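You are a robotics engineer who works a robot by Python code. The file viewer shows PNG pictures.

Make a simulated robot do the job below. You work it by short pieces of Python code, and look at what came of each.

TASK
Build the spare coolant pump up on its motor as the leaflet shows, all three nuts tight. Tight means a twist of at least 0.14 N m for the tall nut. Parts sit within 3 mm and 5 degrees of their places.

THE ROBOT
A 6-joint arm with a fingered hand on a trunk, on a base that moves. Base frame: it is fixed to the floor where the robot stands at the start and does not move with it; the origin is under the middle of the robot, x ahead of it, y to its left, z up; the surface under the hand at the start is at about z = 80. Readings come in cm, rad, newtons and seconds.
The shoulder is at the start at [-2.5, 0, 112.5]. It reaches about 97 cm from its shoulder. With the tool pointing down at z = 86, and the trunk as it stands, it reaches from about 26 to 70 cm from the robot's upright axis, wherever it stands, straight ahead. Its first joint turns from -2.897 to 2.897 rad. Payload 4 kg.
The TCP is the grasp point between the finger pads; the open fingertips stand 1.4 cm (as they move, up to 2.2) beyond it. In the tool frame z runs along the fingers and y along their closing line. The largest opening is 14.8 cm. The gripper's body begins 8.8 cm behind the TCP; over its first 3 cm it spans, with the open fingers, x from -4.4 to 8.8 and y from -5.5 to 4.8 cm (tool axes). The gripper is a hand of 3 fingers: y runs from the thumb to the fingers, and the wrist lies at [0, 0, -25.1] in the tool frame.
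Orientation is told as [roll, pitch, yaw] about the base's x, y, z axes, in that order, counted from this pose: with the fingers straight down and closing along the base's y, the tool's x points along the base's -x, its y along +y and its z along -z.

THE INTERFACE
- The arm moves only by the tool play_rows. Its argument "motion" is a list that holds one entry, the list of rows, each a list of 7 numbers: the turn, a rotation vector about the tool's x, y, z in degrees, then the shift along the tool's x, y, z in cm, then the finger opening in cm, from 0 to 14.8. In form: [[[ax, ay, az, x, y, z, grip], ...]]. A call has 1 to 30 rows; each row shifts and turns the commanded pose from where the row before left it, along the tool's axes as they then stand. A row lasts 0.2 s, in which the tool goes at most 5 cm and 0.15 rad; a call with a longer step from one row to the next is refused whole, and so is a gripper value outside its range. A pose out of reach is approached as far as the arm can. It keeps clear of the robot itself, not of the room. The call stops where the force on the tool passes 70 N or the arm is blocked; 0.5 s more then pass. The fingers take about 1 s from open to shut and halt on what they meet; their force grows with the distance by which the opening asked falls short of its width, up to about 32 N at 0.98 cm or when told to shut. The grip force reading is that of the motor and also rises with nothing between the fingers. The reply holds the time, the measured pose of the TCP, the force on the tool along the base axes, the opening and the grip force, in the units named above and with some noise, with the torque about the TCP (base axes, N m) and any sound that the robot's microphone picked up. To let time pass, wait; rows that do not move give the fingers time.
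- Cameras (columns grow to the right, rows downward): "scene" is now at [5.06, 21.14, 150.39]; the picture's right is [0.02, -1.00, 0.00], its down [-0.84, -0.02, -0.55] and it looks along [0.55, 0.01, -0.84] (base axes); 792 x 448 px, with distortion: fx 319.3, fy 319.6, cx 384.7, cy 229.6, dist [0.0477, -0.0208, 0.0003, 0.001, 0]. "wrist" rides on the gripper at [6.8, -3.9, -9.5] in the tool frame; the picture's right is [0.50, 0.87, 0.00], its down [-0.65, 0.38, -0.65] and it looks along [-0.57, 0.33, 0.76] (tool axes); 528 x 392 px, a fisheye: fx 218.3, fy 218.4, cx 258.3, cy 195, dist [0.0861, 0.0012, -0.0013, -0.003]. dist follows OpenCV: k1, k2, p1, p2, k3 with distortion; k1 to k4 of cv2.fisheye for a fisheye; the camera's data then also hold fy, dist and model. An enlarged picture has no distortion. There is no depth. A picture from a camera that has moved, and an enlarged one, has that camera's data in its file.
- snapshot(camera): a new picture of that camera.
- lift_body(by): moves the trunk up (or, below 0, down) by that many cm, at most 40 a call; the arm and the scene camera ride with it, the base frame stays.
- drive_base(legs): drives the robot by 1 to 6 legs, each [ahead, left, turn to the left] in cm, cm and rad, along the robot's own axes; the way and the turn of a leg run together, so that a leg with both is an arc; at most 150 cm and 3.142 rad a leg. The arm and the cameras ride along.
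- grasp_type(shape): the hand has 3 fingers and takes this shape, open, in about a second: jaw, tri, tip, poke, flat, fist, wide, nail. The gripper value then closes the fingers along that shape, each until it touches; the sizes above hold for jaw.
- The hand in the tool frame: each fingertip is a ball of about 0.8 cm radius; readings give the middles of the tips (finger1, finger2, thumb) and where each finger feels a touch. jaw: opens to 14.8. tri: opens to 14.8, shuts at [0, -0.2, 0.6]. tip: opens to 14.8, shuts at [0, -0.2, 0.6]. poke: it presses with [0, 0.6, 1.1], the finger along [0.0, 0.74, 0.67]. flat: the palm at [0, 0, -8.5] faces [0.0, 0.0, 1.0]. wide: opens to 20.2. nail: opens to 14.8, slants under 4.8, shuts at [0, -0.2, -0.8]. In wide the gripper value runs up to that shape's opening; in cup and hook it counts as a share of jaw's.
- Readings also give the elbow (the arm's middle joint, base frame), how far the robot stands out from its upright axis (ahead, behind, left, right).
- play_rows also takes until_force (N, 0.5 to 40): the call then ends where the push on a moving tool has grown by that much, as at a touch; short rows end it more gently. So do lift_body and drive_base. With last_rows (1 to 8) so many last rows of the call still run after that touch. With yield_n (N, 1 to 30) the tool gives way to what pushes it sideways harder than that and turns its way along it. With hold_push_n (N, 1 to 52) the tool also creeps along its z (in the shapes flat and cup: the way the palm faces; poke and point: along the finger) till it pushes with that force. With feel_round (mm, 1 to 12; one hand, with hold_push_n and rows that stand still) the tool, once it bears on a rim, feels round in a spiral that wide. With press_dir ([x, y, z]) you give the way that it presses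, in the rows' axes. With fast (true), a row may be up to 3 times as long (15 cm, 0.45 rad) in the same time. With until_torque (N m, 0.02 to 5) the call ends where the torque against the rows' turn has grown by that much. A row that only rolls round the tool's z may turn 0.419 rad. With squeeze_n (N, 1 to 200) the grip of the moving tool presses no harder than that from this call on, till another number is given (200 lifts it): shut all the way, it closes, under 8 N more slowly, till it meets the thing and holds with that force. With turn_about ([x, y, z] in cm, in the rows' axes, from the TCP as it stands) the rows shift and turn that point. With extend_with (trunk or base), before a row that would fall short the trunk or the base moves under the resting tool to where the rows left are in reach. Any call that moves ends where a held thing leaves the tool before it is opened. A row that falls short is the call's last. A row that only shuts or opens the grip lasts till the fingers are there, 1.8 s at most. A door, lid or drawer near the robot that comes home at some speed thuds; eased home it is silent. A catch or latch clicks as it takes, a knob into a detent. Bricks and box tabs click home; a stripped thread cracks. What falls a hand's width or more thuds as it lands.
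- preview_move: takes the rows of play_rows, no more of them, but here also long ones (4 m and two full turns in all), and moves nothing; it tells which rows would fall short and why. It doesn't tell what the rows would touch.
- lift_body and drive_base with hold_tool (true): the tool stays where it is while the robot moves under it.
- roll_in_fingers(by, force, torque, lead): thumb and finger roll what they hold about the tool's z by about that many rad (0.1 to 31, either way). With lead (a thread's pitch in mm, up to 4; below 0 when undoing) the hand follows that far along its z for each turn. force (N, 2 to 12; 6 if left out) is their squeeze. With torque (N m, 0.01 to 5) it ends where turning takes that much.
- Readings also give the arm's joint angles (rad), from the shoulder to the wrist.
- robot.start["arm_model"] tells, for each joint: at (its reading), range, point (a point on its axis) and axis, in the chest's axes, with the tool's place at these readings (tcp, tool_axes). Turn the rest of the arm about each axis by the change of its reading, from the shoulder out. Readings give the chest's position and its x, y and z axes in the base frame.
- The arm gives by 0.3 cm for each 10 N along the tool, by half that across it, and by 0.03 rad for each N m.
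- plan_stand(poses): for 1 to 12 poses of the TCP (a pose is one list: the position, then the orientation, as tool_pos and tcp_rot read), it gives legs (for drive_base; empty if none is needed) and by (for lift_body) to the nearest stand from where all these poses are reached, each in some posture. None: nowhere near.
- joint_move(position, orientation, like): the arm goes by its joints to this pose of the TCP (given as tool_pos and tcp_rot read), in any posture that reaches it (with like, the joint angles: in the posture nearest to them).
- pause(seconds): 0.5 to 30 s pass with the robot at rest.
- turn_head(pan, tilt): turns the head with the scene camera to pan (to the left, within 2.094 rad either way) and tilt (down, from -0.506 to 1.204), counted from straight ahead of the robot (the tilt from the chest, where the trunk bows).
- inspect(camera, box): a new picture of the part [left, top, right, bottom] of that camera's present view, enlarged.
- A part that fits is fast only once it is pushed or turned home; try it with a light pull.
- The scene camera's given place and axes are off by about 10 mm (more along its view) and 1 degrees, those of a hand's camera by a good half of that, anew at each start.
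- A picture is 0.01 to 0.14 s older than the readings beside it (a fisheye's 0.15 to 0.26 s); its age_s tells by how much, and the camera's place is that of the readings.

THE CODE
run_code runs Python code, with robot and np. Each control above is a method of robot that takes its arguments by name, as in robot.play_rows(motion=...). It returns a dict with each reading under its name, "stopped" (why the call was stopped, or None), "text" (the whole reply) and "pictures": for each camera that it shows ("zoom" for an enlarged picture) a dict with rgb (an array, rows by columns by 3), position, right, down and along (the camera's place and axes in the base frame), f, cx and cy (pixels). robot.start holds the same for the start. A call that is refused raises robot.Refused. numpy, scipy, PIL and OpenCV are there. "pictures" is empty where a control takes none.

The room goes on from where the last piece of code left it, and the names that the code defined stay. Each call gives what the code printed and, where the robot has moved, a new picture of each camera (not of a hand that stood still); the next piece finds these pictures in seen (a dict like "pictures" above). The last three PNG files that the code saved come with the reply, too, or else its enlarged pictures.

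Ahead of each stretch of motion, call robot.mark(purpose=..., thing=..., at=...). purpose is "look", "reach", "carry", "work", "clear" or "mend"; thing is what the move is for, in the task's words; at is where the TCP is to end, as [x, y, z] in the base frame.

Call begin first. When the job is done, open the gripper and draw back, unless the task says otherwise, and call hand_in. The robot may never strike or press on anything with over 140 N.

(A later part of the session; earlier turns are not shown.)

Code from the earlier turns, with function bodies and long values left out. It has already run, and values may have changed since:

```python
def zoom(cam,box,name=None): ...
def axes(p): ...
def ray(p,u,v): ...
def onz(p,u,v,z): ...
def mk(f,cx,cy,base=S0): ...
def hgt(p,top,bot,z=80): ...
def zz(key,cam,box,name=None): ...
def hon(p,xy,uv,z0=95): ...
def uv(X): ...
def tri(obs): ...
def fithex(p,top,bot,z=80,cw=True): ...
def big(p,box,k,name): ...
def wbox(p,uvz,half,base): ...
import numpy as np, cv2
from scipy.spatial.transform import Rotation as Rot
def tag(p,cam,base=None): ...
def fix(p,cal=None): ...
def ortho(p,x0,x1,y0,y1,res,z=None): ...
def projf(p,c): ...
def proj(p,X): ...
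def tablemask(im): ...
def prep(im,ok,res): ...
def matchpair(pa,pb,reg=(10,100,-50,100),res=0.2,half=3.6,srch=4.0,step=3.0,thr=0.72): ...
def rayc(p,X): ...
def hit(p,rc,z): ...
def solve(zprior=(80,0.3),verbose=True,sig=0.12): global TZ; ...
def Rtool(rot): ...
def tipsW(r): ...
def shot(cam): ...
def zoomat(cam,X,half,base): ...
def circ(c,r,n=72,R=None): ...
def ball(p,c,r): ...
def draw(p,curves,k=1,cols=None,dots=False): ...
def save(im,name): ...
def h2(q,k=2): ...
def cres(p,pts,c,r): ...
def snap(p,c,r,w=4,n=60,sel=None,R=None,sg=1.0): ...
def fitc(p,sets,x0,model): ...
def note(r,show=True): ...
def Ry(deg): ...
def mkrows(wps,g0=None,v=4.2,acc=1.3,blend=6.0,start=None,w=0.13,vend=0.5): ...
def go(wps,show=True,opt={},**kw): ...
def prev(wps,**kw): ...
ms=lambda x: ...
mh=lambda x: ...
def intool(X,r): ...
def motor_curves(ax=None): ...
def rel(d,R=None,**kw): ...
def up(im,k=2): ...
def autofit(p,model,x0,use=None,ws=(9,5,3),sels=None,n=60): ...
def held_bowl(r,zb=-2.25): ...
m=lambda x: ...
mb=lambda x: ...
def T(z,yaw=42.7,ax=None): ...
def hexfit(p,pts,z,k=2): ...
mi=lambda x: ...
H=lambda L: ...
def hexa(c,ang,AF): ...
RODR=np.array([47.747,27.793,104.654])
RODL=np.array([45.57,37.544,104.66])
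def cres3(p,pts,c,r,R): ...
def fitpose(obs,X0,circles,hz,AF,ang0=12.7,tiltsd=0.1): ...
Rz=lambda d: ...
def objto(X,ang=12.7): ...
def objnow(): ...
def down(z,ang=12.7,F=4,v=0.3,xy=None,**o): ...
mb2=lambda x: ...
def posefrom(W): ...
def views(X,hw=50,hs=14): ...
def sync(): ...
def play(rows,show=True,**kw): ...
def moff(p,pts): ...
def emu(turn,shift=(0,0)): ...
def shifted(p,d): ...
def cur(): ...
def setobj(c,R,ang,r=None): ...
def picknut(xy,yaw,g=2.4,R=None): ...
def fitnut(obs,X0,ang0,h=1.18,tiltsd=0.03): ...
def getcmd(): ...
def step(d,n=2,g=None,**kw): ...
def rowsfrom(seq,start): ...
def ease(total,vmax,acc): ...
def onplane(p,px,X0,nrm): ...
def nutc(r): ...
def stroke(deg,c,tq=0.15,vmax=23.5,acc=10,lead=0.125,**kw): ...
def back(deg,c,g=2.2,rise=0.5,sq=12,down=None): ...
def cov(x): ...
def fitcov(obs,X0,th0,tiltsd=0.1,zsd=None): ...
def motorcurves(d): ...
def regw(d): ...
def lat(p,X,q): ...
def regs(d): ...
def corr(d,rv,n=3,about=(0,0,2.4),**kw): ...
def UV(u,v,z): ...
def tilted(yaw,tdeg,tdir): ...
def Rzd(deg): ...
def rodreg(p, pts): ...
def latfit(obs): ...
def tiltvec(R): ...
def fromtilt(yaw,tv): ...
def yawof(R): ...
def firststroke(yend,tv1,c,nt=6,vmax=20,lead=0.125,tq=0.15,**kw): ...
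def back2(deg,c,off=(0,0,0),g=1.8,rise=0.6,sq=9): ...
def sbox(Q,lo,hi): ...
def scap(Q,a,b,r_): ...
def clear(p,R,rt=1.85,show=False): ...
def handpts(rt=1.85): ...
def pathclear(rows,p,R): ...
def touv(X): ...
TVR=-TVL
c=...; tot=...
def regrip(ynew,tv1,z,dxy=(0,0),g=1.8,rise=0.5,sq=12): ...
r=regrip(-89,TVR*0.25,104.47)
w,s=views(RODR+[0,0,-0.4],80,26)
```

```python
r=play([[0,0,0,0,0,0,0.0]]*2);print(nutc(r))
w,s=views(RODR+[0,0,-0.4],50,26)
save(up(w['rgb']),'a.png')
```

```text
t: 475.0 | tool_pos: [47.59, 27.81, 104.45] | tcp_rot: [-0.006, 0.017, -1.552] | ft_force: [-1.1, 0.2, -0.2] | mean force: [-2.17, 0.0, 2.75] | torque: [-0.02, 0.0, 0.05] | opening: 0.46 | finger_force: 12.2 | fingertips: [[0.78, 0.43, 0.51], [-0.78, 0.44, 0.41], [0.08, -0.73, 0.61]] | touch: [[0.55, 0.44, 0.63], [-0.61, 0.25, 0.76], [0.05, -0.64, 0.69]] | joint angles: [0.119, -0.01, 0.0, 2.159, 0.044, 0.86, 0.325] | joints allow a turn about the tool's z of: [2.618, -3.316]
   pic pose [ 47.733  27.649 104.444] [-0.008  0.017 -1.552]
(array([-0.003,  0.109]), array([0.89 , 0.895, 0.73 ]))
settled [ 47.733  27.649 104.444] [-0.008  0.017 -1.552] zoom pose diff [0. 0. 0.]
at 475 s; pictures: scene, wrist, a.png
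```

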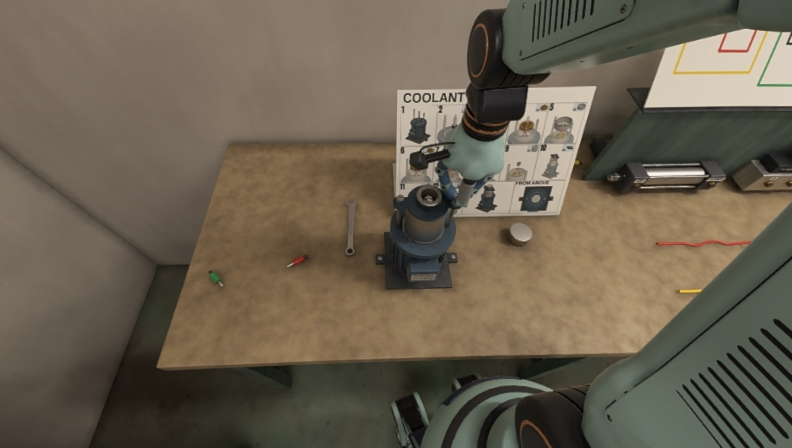

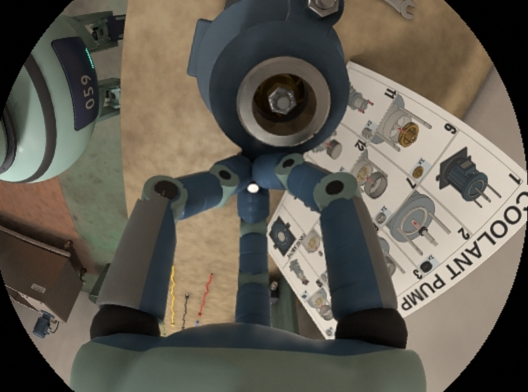

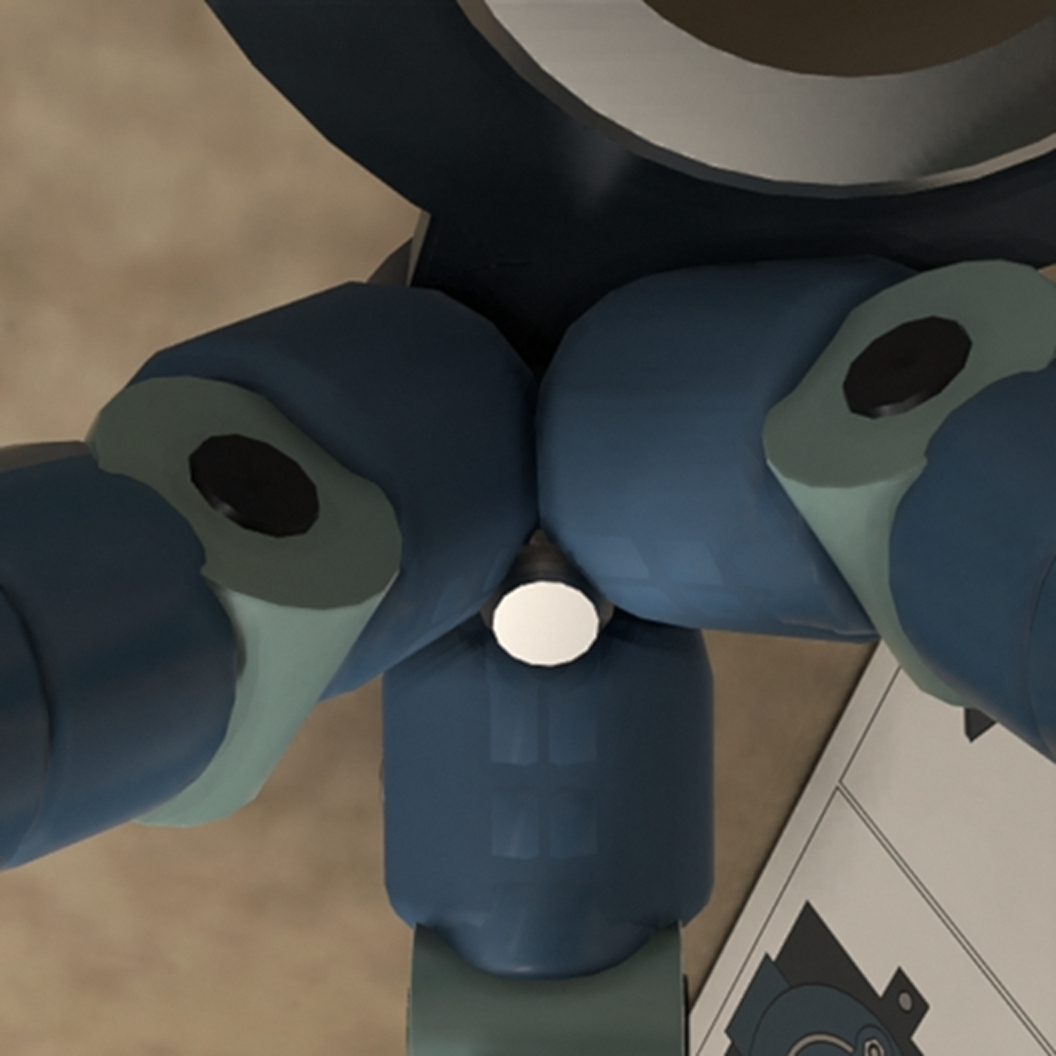

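```python
robot.mark(purpose='mend',thing='third tall nut',at=[float(RODR[0]),float(RODR[1]),104.6])
R0=cur()[1];d=R0.T@np.array([-0.04,0.0,0.13])
r=play([[0,0,0,0,0,0,1.8],[0,0,0,*map(float,d),1.8],[0,0,0,0,0,0,1.8],[0,0,0,0,0,0,0.0],[0,0,0,0,0,0,0.0]],squeeze_n=12);print(nutc(r))
w,s=views(RODR+[0,0,-0.4],50,26)
save(up(w['rgb']),'a.png')
```

```text
t: 478.0 | tool_pos: [47.76, 27.8, 104.62] | tcp_rot: [-0.005, 0.017, -1.554] | ft_force: [1.5, 0.5, -0.8] | mean force: [0.3, 0.17, -0.09] | torque: [0.01, 0.01, -0.03] | opening: 1.13 | finger_force: 12.3 | fingertips: [[1.14, 0.57, 0.44], [-1.0, 0.59, 0.56], [0.05, -1.09, 0.56]] | touch: [[0.58, 0.32, 0.46], [-0.65, 0.37, 0.53], [-0.01, -0.6, 0.46]] | joint angles: [0.119, -0.014, 0.0, 2.161, 0.044, 0.862, 0.326] | joints allow a turn about the tool's z of: [2.618, -3.316]
   pic pose [ 47.734  27.696 104.495] [-0.005  0.019 -1.553]
(array([0.064, 0.084]), array([1.272, 1.161, 1.09 ]))
settled [ 47.734  27.696 104.495] [-0.005  0.019 -1.553] zoom pose diff [0. 0. 0.]
at 478 s; pictures: scene, wrist, a.png
```

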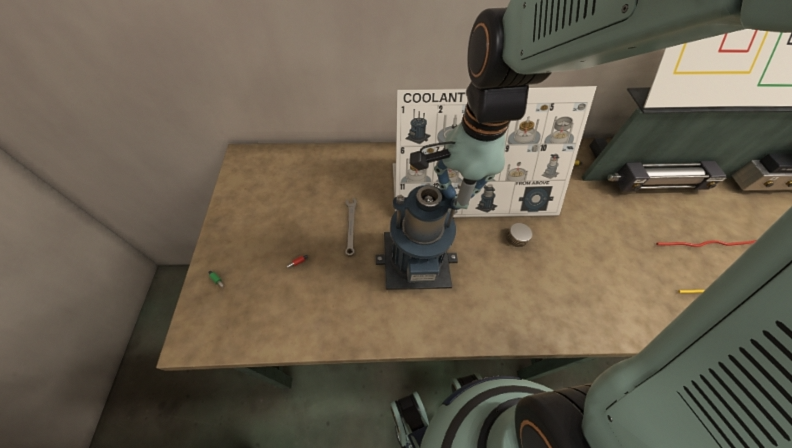

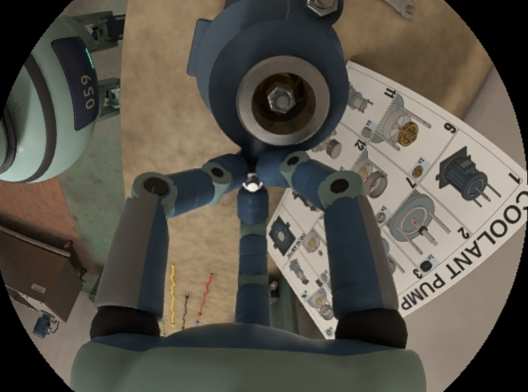

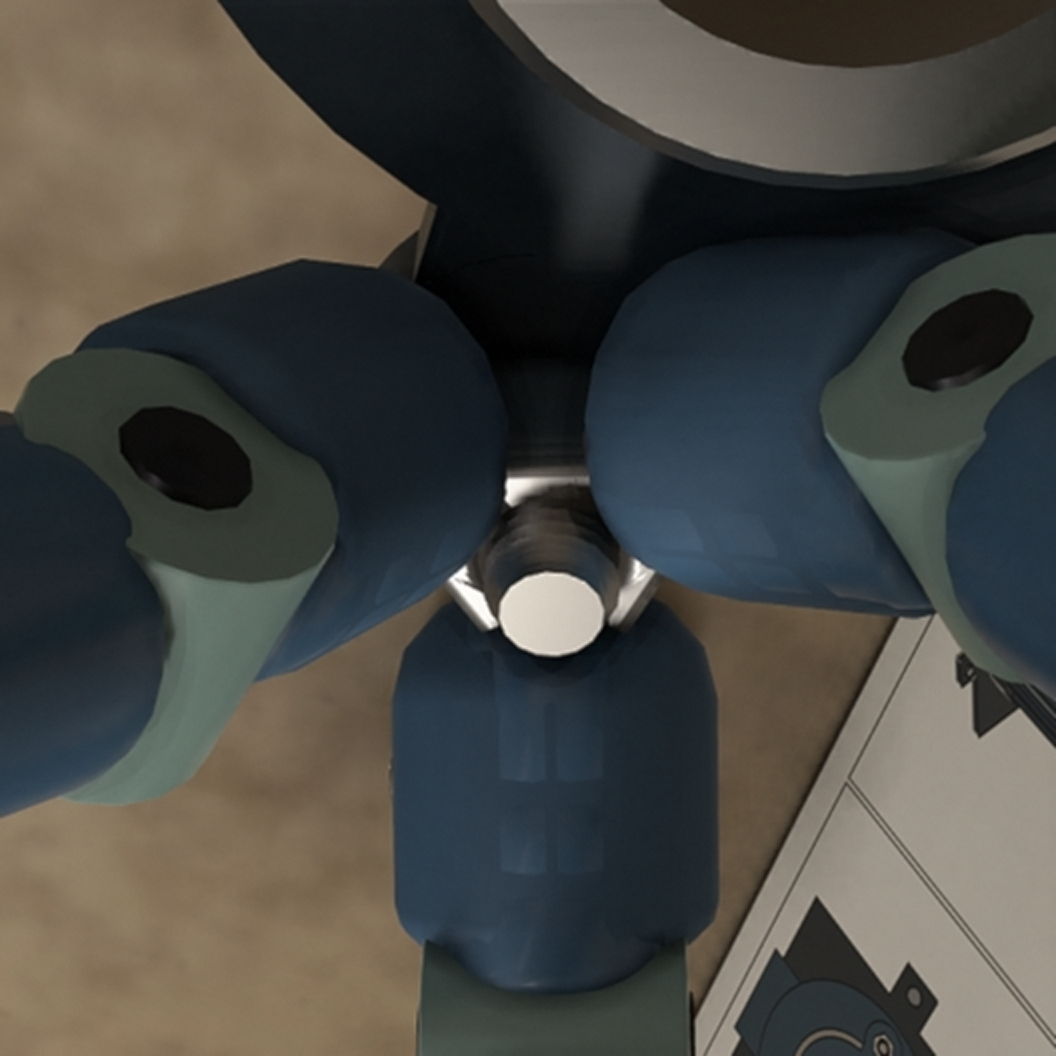

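```python
robot.mark(purpose='work',thing='third tall nut',at=[float(RODR[0]),float(RODR[1]),104.55])
y_a=yawof(cur()[1])
r=play([[0,0,3,0,0,0,0.0]]*14,until_torque=0.09,turn_about=[0.04,0.05,0]);print(nutc(r),y_a-yawof(cur()[1]))
w,s=views(RODR+[0,0,-0.4],50,26);save(up(w['rgb']),'c.png')
if r['stopped'] and nutc(r)[1].mean()>1.05:
    r=play([[0,0,1.5,0,0,0,0.0]]*22,until_torque=0.13,squeeze_n=21,turn_about=[0.04,0.05,0]);print(nutc(r),y_a-yawof(cur()[1]))
    w,s=views(RODR+[0,0,-0.4],50,26)
save(up(w['rgb']),'a.png');save(up(s['rgb']),'b.png')
```

```text
t: 479.9 | tool_pos: [47.73, 27.75, 104.59] | tcp_rot: [-0.006, 0.015, -1.836] | ft_force: [-0.2, -0.6, 0.6] | torque: [0.0, 0.05, 0.08] | opening: 1.04 | finger_force: 12.1 | fingertips: [[1.19, 0.55, 0.47], [-0.94, 0.82, 0.47], [0.05, -1.09, 0.56]] | touch: [[0.75, 0.3, 0.46], [-0.59, 0.4, 0.56], [0.11, -0.6, 0.41]] | joint angles: [0.117, -0.016, 0.0, 2.162, 0.04, 0.857, 0.611] | joints allow a turn about the tool's z of: [2.269, -3.491] | stopped in row 6: the torque grew by the amount asked; the commanded pose is now the measured one
   pic pose [ 47.735  27.699 104.545] [-0.006  0.015 -1.836]
(array([0.047, 0.117]), array([1.306, 1.224, 1.09 ])) 16.1949354222633
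settled [ 47.735  27.699 104.545] [-0.006  0.015 -1.836] zoom pose diff [0. 0. 0.]
t: 485.6 | tool_pos: [47.77, 27.76, 104.53] | tcp_rot: [-0.015, 0.014, -2.376] | ft_force: [0.4, 0.0, 0.4] | torque: [0.0, 0.02, 0.23] | opening: 1.08 | finger_force: 20.9 | fingertips: [[0.93, 0.56, 0.5], [-0.95, 0.62, 0.51], [0.05, -1.09, 0.56]] | touch: [[0.63, 0.37, 0.47], [-0.72, 0.26, 0.47], [0.14, -0.61, 0.46]] | joint angles: [0.117, -0.014, 0.0, 2.162, 0.042, 0.855, 1.148] | joints allow a turn about the tool's z of: [1.745, -4.014] | stopped in row 22: the torque grew by the amount asked; the commanded pose is now the measured one
   pic pose [ 47.77   27.645 104.508] [-0.013  0.012 -2.376]
(array([-0.027,  0.013]), array([1.085, 1.133, 1.09 ])) 47.130662336144
settled [ 47.77   27.645 104.508] [-0.013  0.012 -2.376] zoom pose diff [0. 0. 0.]
at 486 s; pictures: scene, wrist, c.png, a.png, b.png
```

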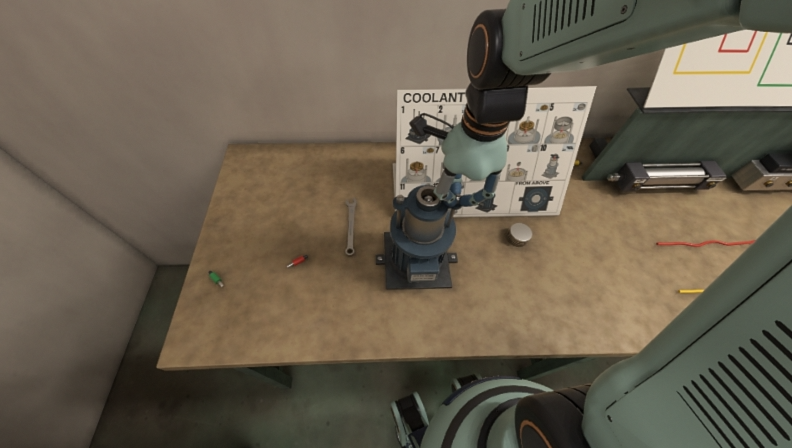

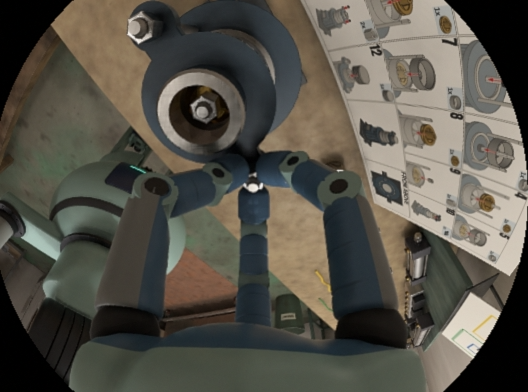

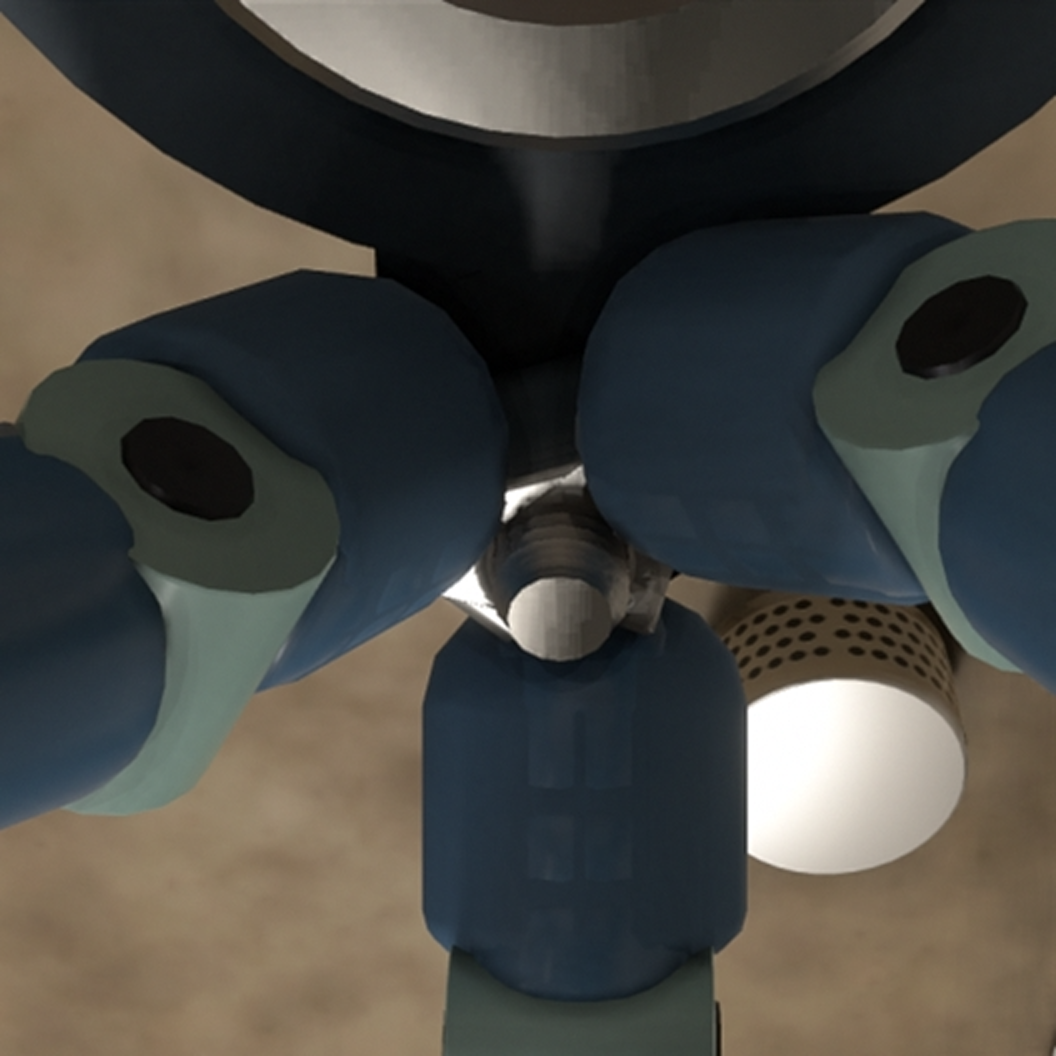

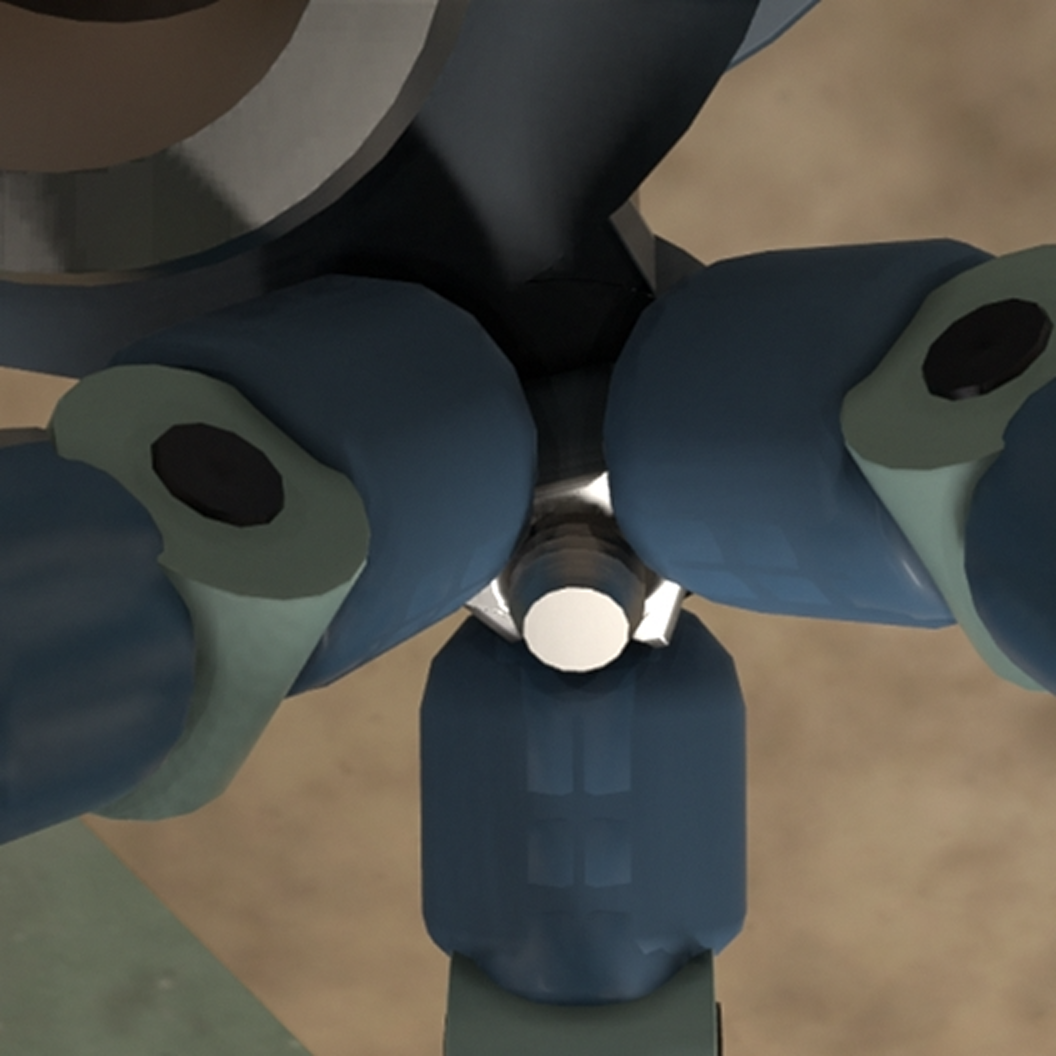

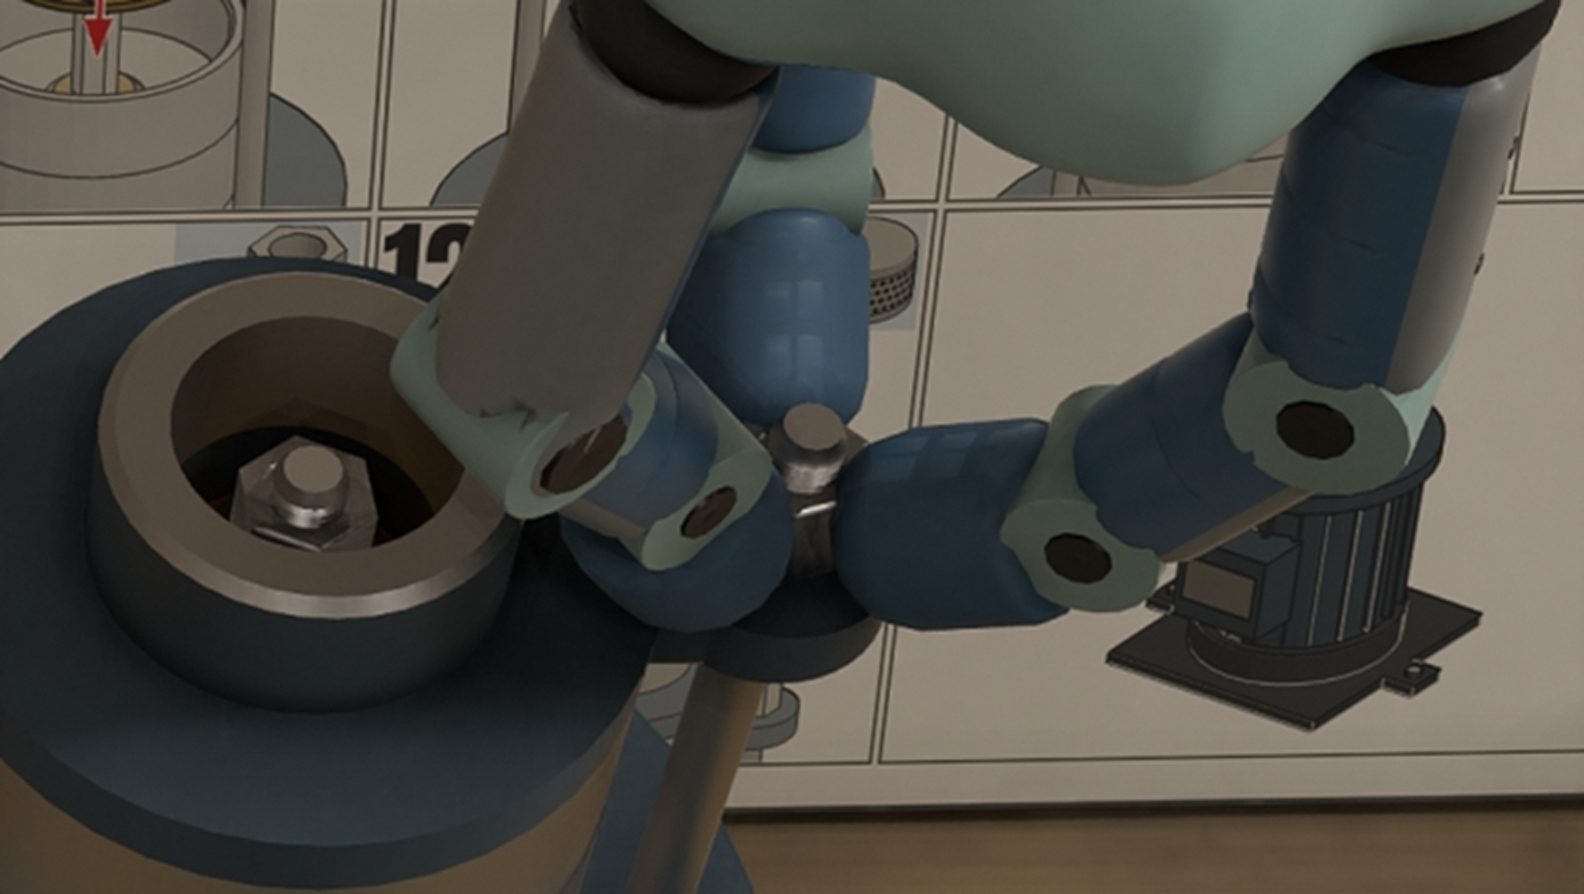

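```python
S=shot('scene');sL=fix(zoomat('scene',RODL-[0,0,0.8],12,S));save(up(sL['rgb']),'a.png')
W=shot('wrist');wL=fix(zoomat('wrist',RODL-[0,0,0.8],33,W));save(up(wL['rgb']),'b.png')
def neckgap(phi,z,tilt,rt,rc=0.55):
    a=np.linspace(-1,1,81);pts=np.vstack([np.c_[5-R_*np.cos(a),R_*np.sin(a),np.full(81,z_)] for R_,z_ in [(2.2,104.6),(2.05,104.75),(2.2,104.3)]])
    Q=pts-[0,0,z-0.58];Q=Q@Rot.from_rotvec([0,np.radians(tilt),0]).as_matrix().T;Q=Q@Rot.from_rotvec([0,0,-np.radians(phi)]).as_matrix().T
    Q=Q-[rt,0,0];al=np.radians(41.6);L=np.c_[Q[:,0]*np.cos(al)+Q[:,2]*np.sin(al),Q[:,1],-Q[:,0]*np.sin(al)+Q[:,2]*np.cos(al)]
    return (sbox(L,[-0.2,-0.9+rc,-0.85+rc],[2.6,0.9-rc,0.85-rc])-rc).min()
for z,tl in [(104.65,4),(104.56,1),(104.58,2.5)]:
    for rt in (1.1,1.2,1.55): print(z,tl,rt,[(phi,round(neckgap(phi,z,tl,rt),2)) for phi in (0,10,15,20,25,30,35)])
```

```text
104.65 4 1.1 [(0, np.float64(0.05)), (10, np.float64(0.03)), (15, np.float64(0.06)), (20, np.float64(0.1)), (25, np.float64(0.18)), (30, np.float64(0.28)), (35, np.float64(0.41))]
104.65 4 1.2 [(0, np.float64(-0.02)), (10, np.float64(-0.03)), (15, np.float64(-0.01)), (20, np.float64(0.04)), (25, np.float64(0.12)), (30, np.float64(0.23)), (35, np.float64(0.37))]
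104.65 4 1.55 [(0, np.float64(-0.25)), (10, np.float64(-0.26)), (15, np.float64(-0.23)), (20, np.float64(-0.17)), (25, np.float64(-0.08)), (30, np.float64(0.05)), (35, np.float64(0.22))]
104.56 1 1.1 [(0, np.float64(-0.15)), (10, np.float64(-0.16)), (15, np.float64(-0.13)), (20, np.float64(-0.08)), (25, np.float64(0.01)), (30, np.float64(0.12)), (35, np.float64(0.27))]
104.56 1 1.2 [(0, np.float64(-0.22)), (10, np.float64(-0.23)), (15, np.float64(-0.19)), (20, np.float64(-0.14)), (25, np.float64(-0.05)), (30, np.float64(0.07)), (35, np.float64(0.23))]
104.56 1 1.55 [(0, np.float64(-0.45)), (10, np.float64(-0.46)), (15, np.float64(-0.42)), (20, np.float64(-0.35)), (25, np.float64(-0.24)), (30, np.float64(-0.1)), (35, np.float64(0.09))]
104.58 2.5 1.1 [(0, np.float64(-0.07)), (10, np.float64(-0.08)), (15, np.float64(-0.05)), (20, np.float64(-0.0)), (25, np.float64(0.08)), (30, np.float64(0.19)), (35, np.float64(0.33))]
104.58 2.5 1.2 [(0, np.float64(-0.13)), (10, np.float64(-0.14)), (15, np.float64(-0.12)), (20, np.float64(-0.06)), (25, np.float64(0.02)), (30, np.float64(0.14)), (35, np.float64(0.29))]
104.58 2.5 1.55 [(0, np.float64(-0.36)), (10, np.float64(-0.37)), (15, np.float64(-0.34)), (20, np.float64(-0.27)), (25, np.float64(-0.17)), (30, np.float64(-0.03)), (35, np.float64(0.14))]
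at 486 s; pictures: a.png, b.png
```

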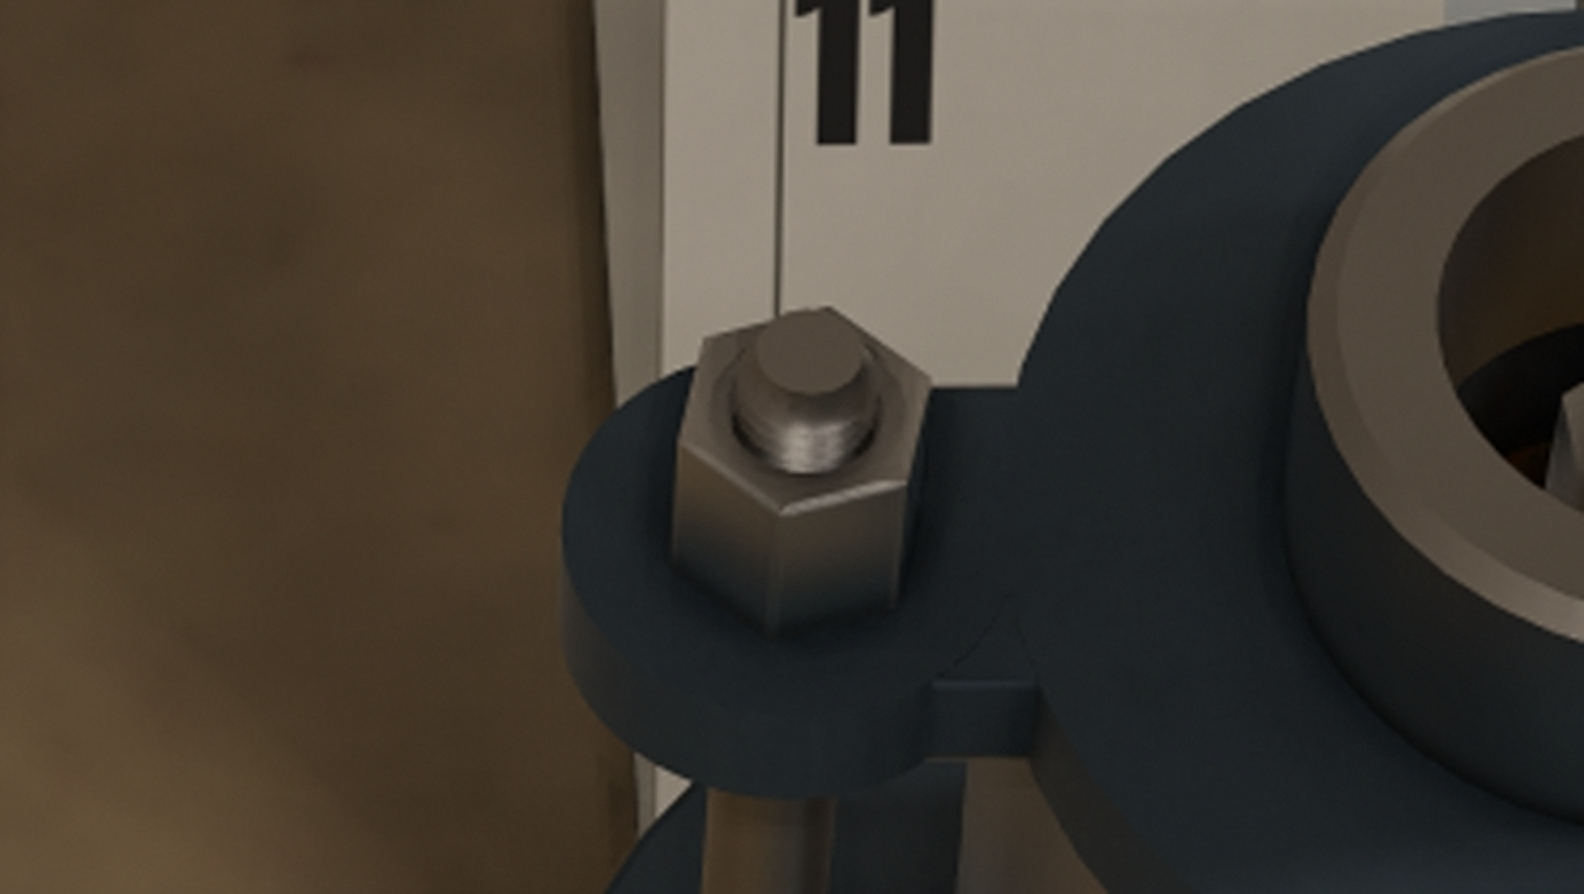

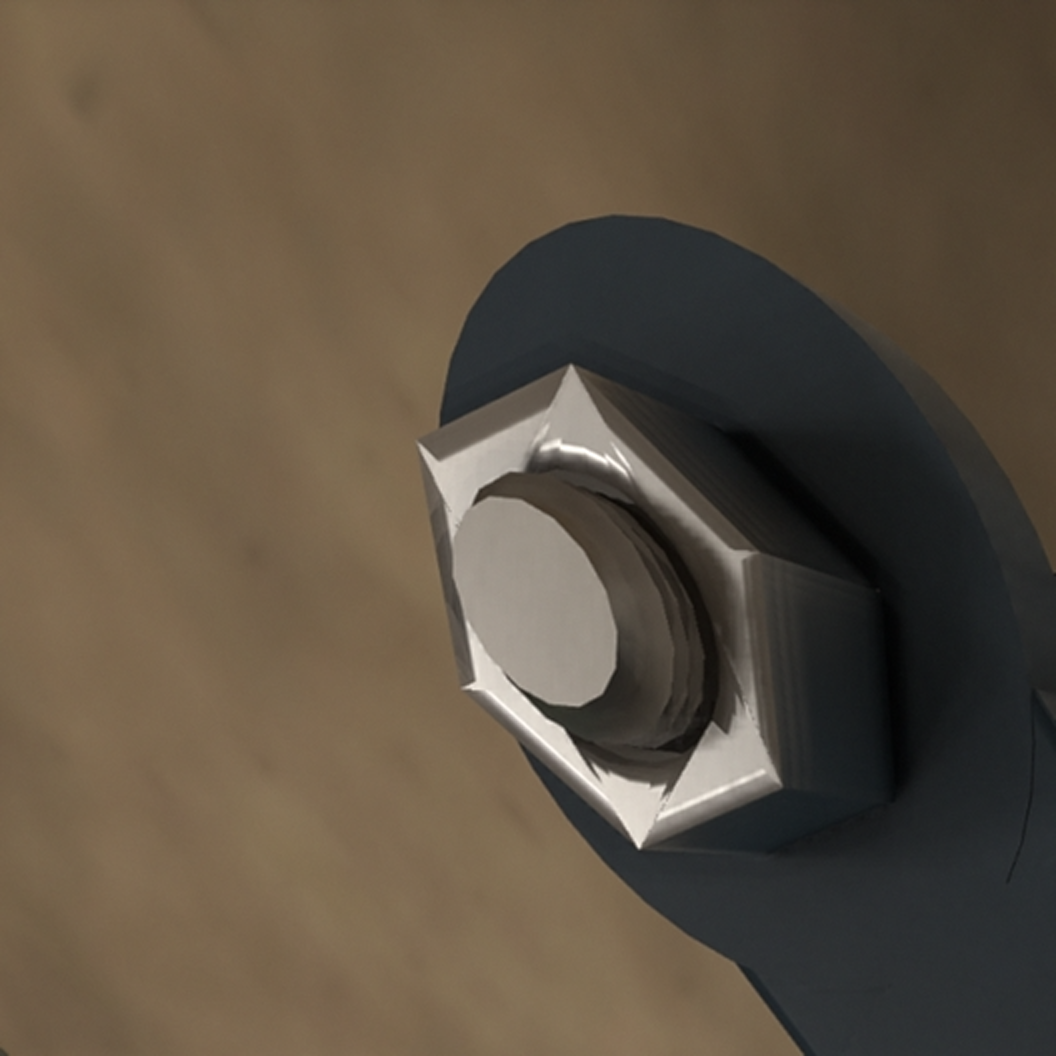

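```python
print(cur(), getcmd())
print(sL['rgb'].shape, wL['rgb'].shape)
c=np.array([45.57,37.544,102.95])
X,R,a,ims=fitnut([(sL,dict(top=[(780,513),(906,483),(931,378),(829,307),(704,339),(680,440)]))],c,2,tiltsd=0.001)
save(ims[0],'/tmp/a.png')
save(draw(wL,[hexa([45.57,37.544,104.13],a,1.31),hexa([45.57,37.544,102.95],a,1.31)],k=2),'/tmp/b.png')
```

```text
cmd [ 47.748  27.801 104.427] [-0.013  0.012 -2.38 ] meas-cmd [ 0.022 -0.157  0.081] rms 0.026
(array([ 47.77 ,  27.645, 104.508]), array([[ 0.721,  0.693, -0.001],
       [ 0.693, -0.721,  0.018],
       [ 0.012, -0.013, -1.   ]])) (array([ 47.748,  27.801, 104.427]), array([[ 0.724,  0.69 , -0.001],
       [ 0.69 , -0.724,  0.018],
       [ 0.012, -0.013, -1.   ]]))
(447, 792, 3) (528, 528, 3)
nut base [ 46.279  37.548 102.049] top [ 46.279  37.548 103.229] tilt [0.001 0.001] ang -1.1 res 0.26
at 486 s; pictures: scene, wrist, a.png, b.png
```

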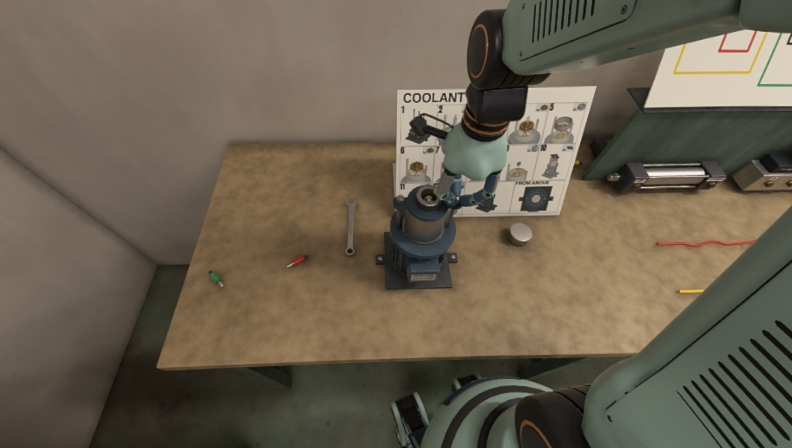

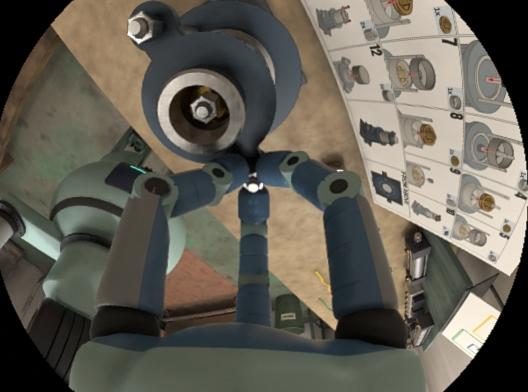

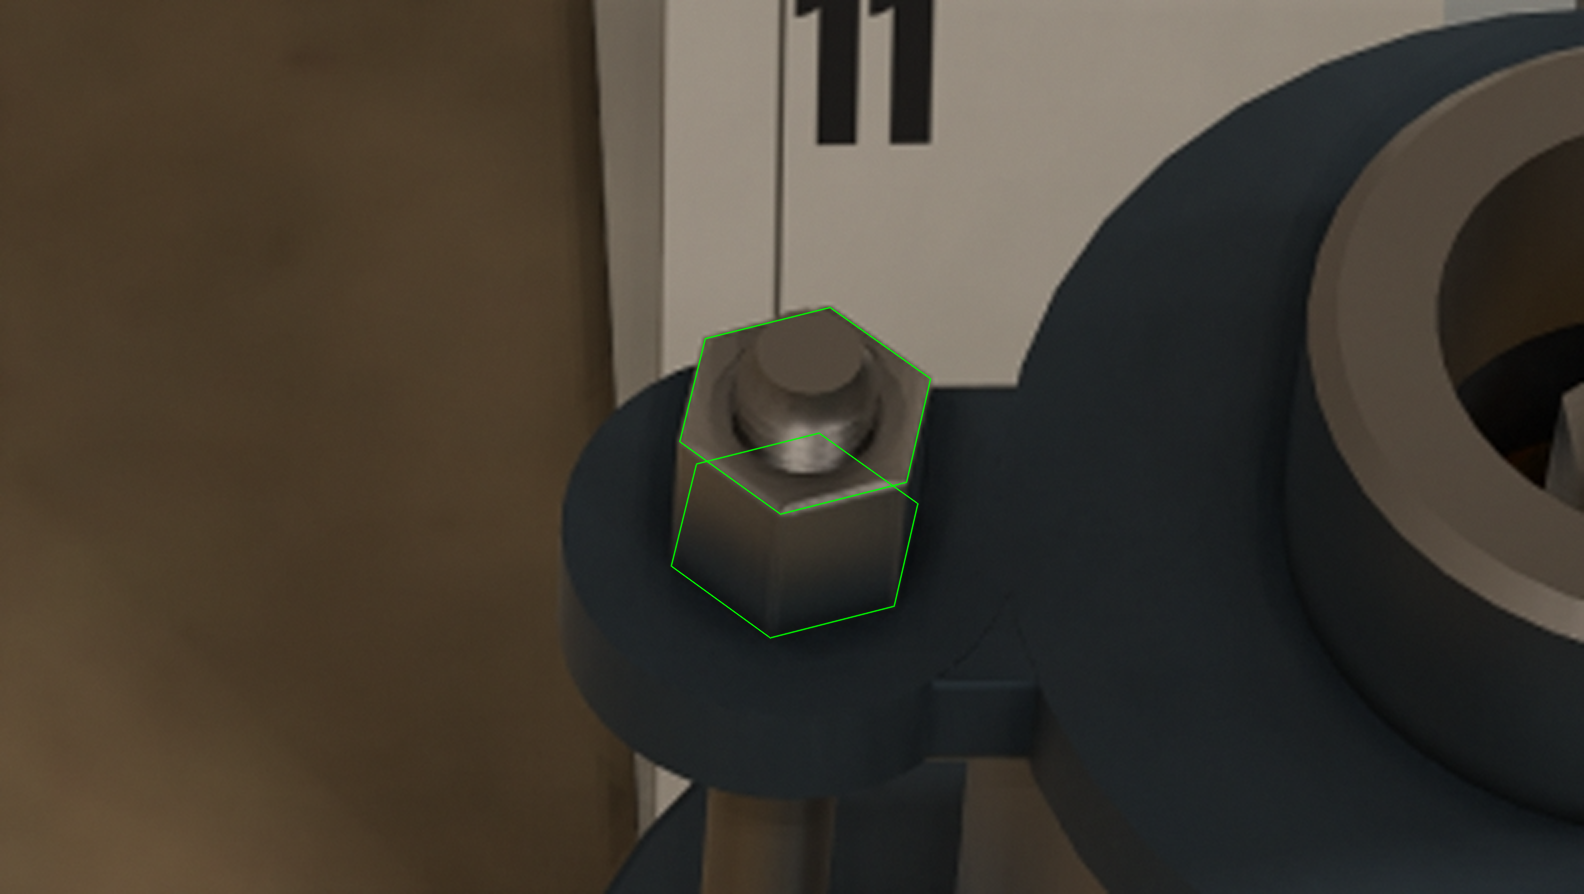

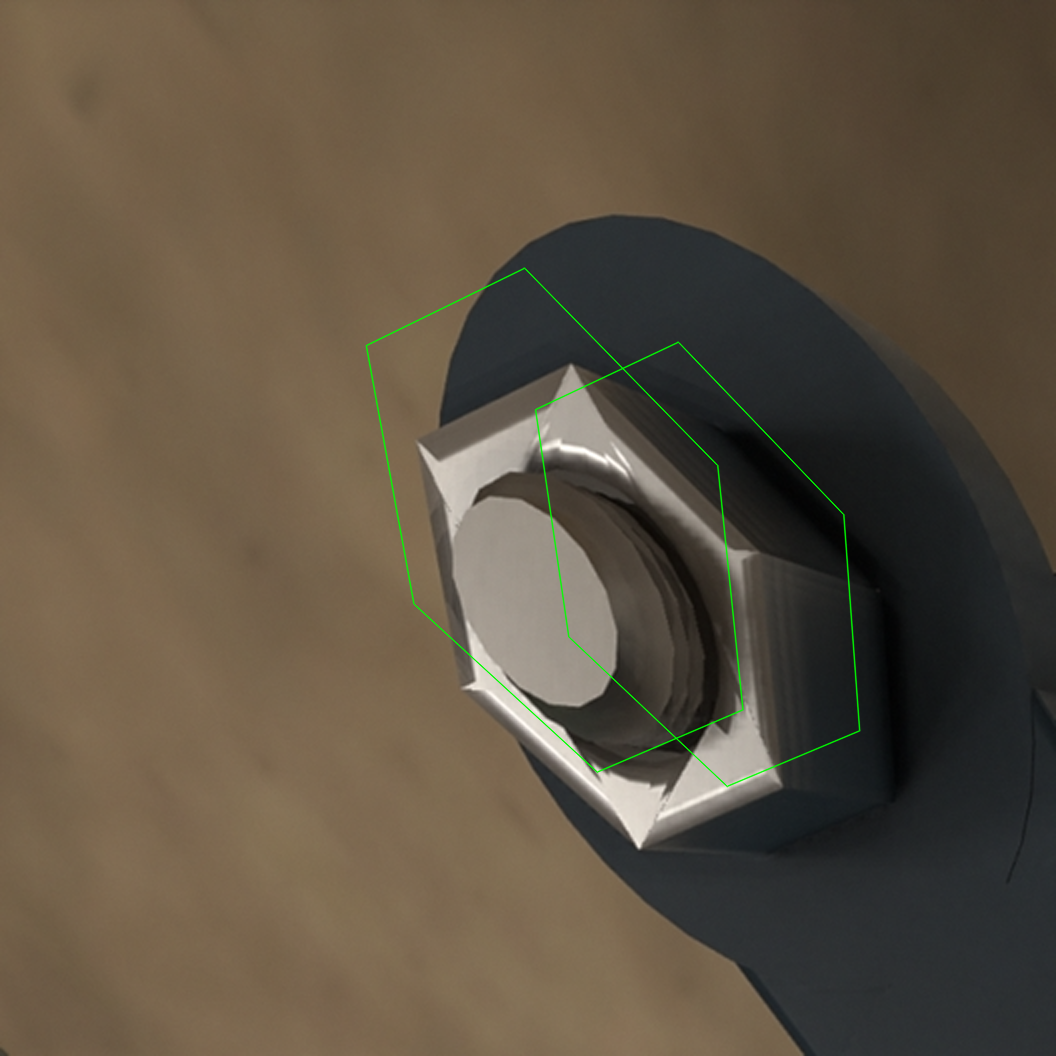

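```python
p0,R0=getcmd()
TV1=1.5*np.array([np.cos(np.radians(102.7)),np.sin(np.radians(102.7))])
RL=fromtilt(-140,TV1)
PL=np.array([45.55,37.58,104.6])
robot.mark(purpose='clear',thing='right tie-rod nut',at=[float(p0[0]),float(p0[1]),107.2])
r=play([[0,0,0,0,0,0,1.75]],squeeze_n=12,show=False)
robot.mark(purpose='reach',thing='left tie-rod nut',at=[float(x) for x in PL])
hov=PL-RL[:,2]*1.9
rows=mkrows([([p0[0],p0[1],107.7],R0,1.75),([hov[0],hov[1],107.7],RL,1.75),(hov,RL,1.75)],g0=1.75,start=(p0,R0),v=3.0,acc=0.8,blend=1.3)
print(len(rows),min(pathclear(rows,p0,R0)))
r=play(rows)
w,s=views([45.57,37.544,104.13],hw=45)
p,R=cur();tips=p+np.array(r['fingertips'])@R.T
save(draw(w,[hexa([45.57,37.544,104.13],-1,1.31),circ(RODL,0.25)],k=2),'/tmp/a.png')
save(draw(s,[hexa([45.57,37.544,104.13],-1,1.31)],k=2),'/tmp/b.png')
print(getcmd())
```

```text
cmd [ 47.748  27.801 104.427] [-0.013  0.012 -2.38 ] meas-cmd [ 0.022 -0.157  0.081] rms 0.026
9 18.87
t: 490.3 | tool_pos: [45.61, 37.69, 106.5] | tcp_rot: [0.022, -0.014, -2.444] | ft_force: [-0.4, -0.5, 0.5] | torque: [0.0, 0.03, -0.01] | opening: 1.85 | finger_force: 0.1 | fingertips: [[1.44, 0.76, 0.48], [-1.35, 0.82, 0.5], [0.01, -1.61, 0.53]] | joint angles: [-0.182, 0.038, 0.0, 2.026, -0.058, 0.958, 1.574] | joints allow a turn about the tool's z of: [1.396, -4.538]
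   pic pose [ 45.457  37.565 106.456] [ 0.023 -0.012 -2.445]
settled [ 45.457  37.565 106.456] [ 0.023 -0.012 -2.445] zoom pose diff [0. 0. 0.]
cmd [ 45.545  37.635 106.453] [ 0.023 -0.012 -2.444] meas-cmd [-0.088 -0.07   0.002] rms 0.023
(array([ 45.545,  37.635, 106.453]), array([[ 0.766,  0.643,  0.006],
       [ 0.642, -0.766, -0.026],
       [-0.012,  0.023, -1.   ]]))
at 490 s; pictures: scene, wrist, a.png, b.png
```

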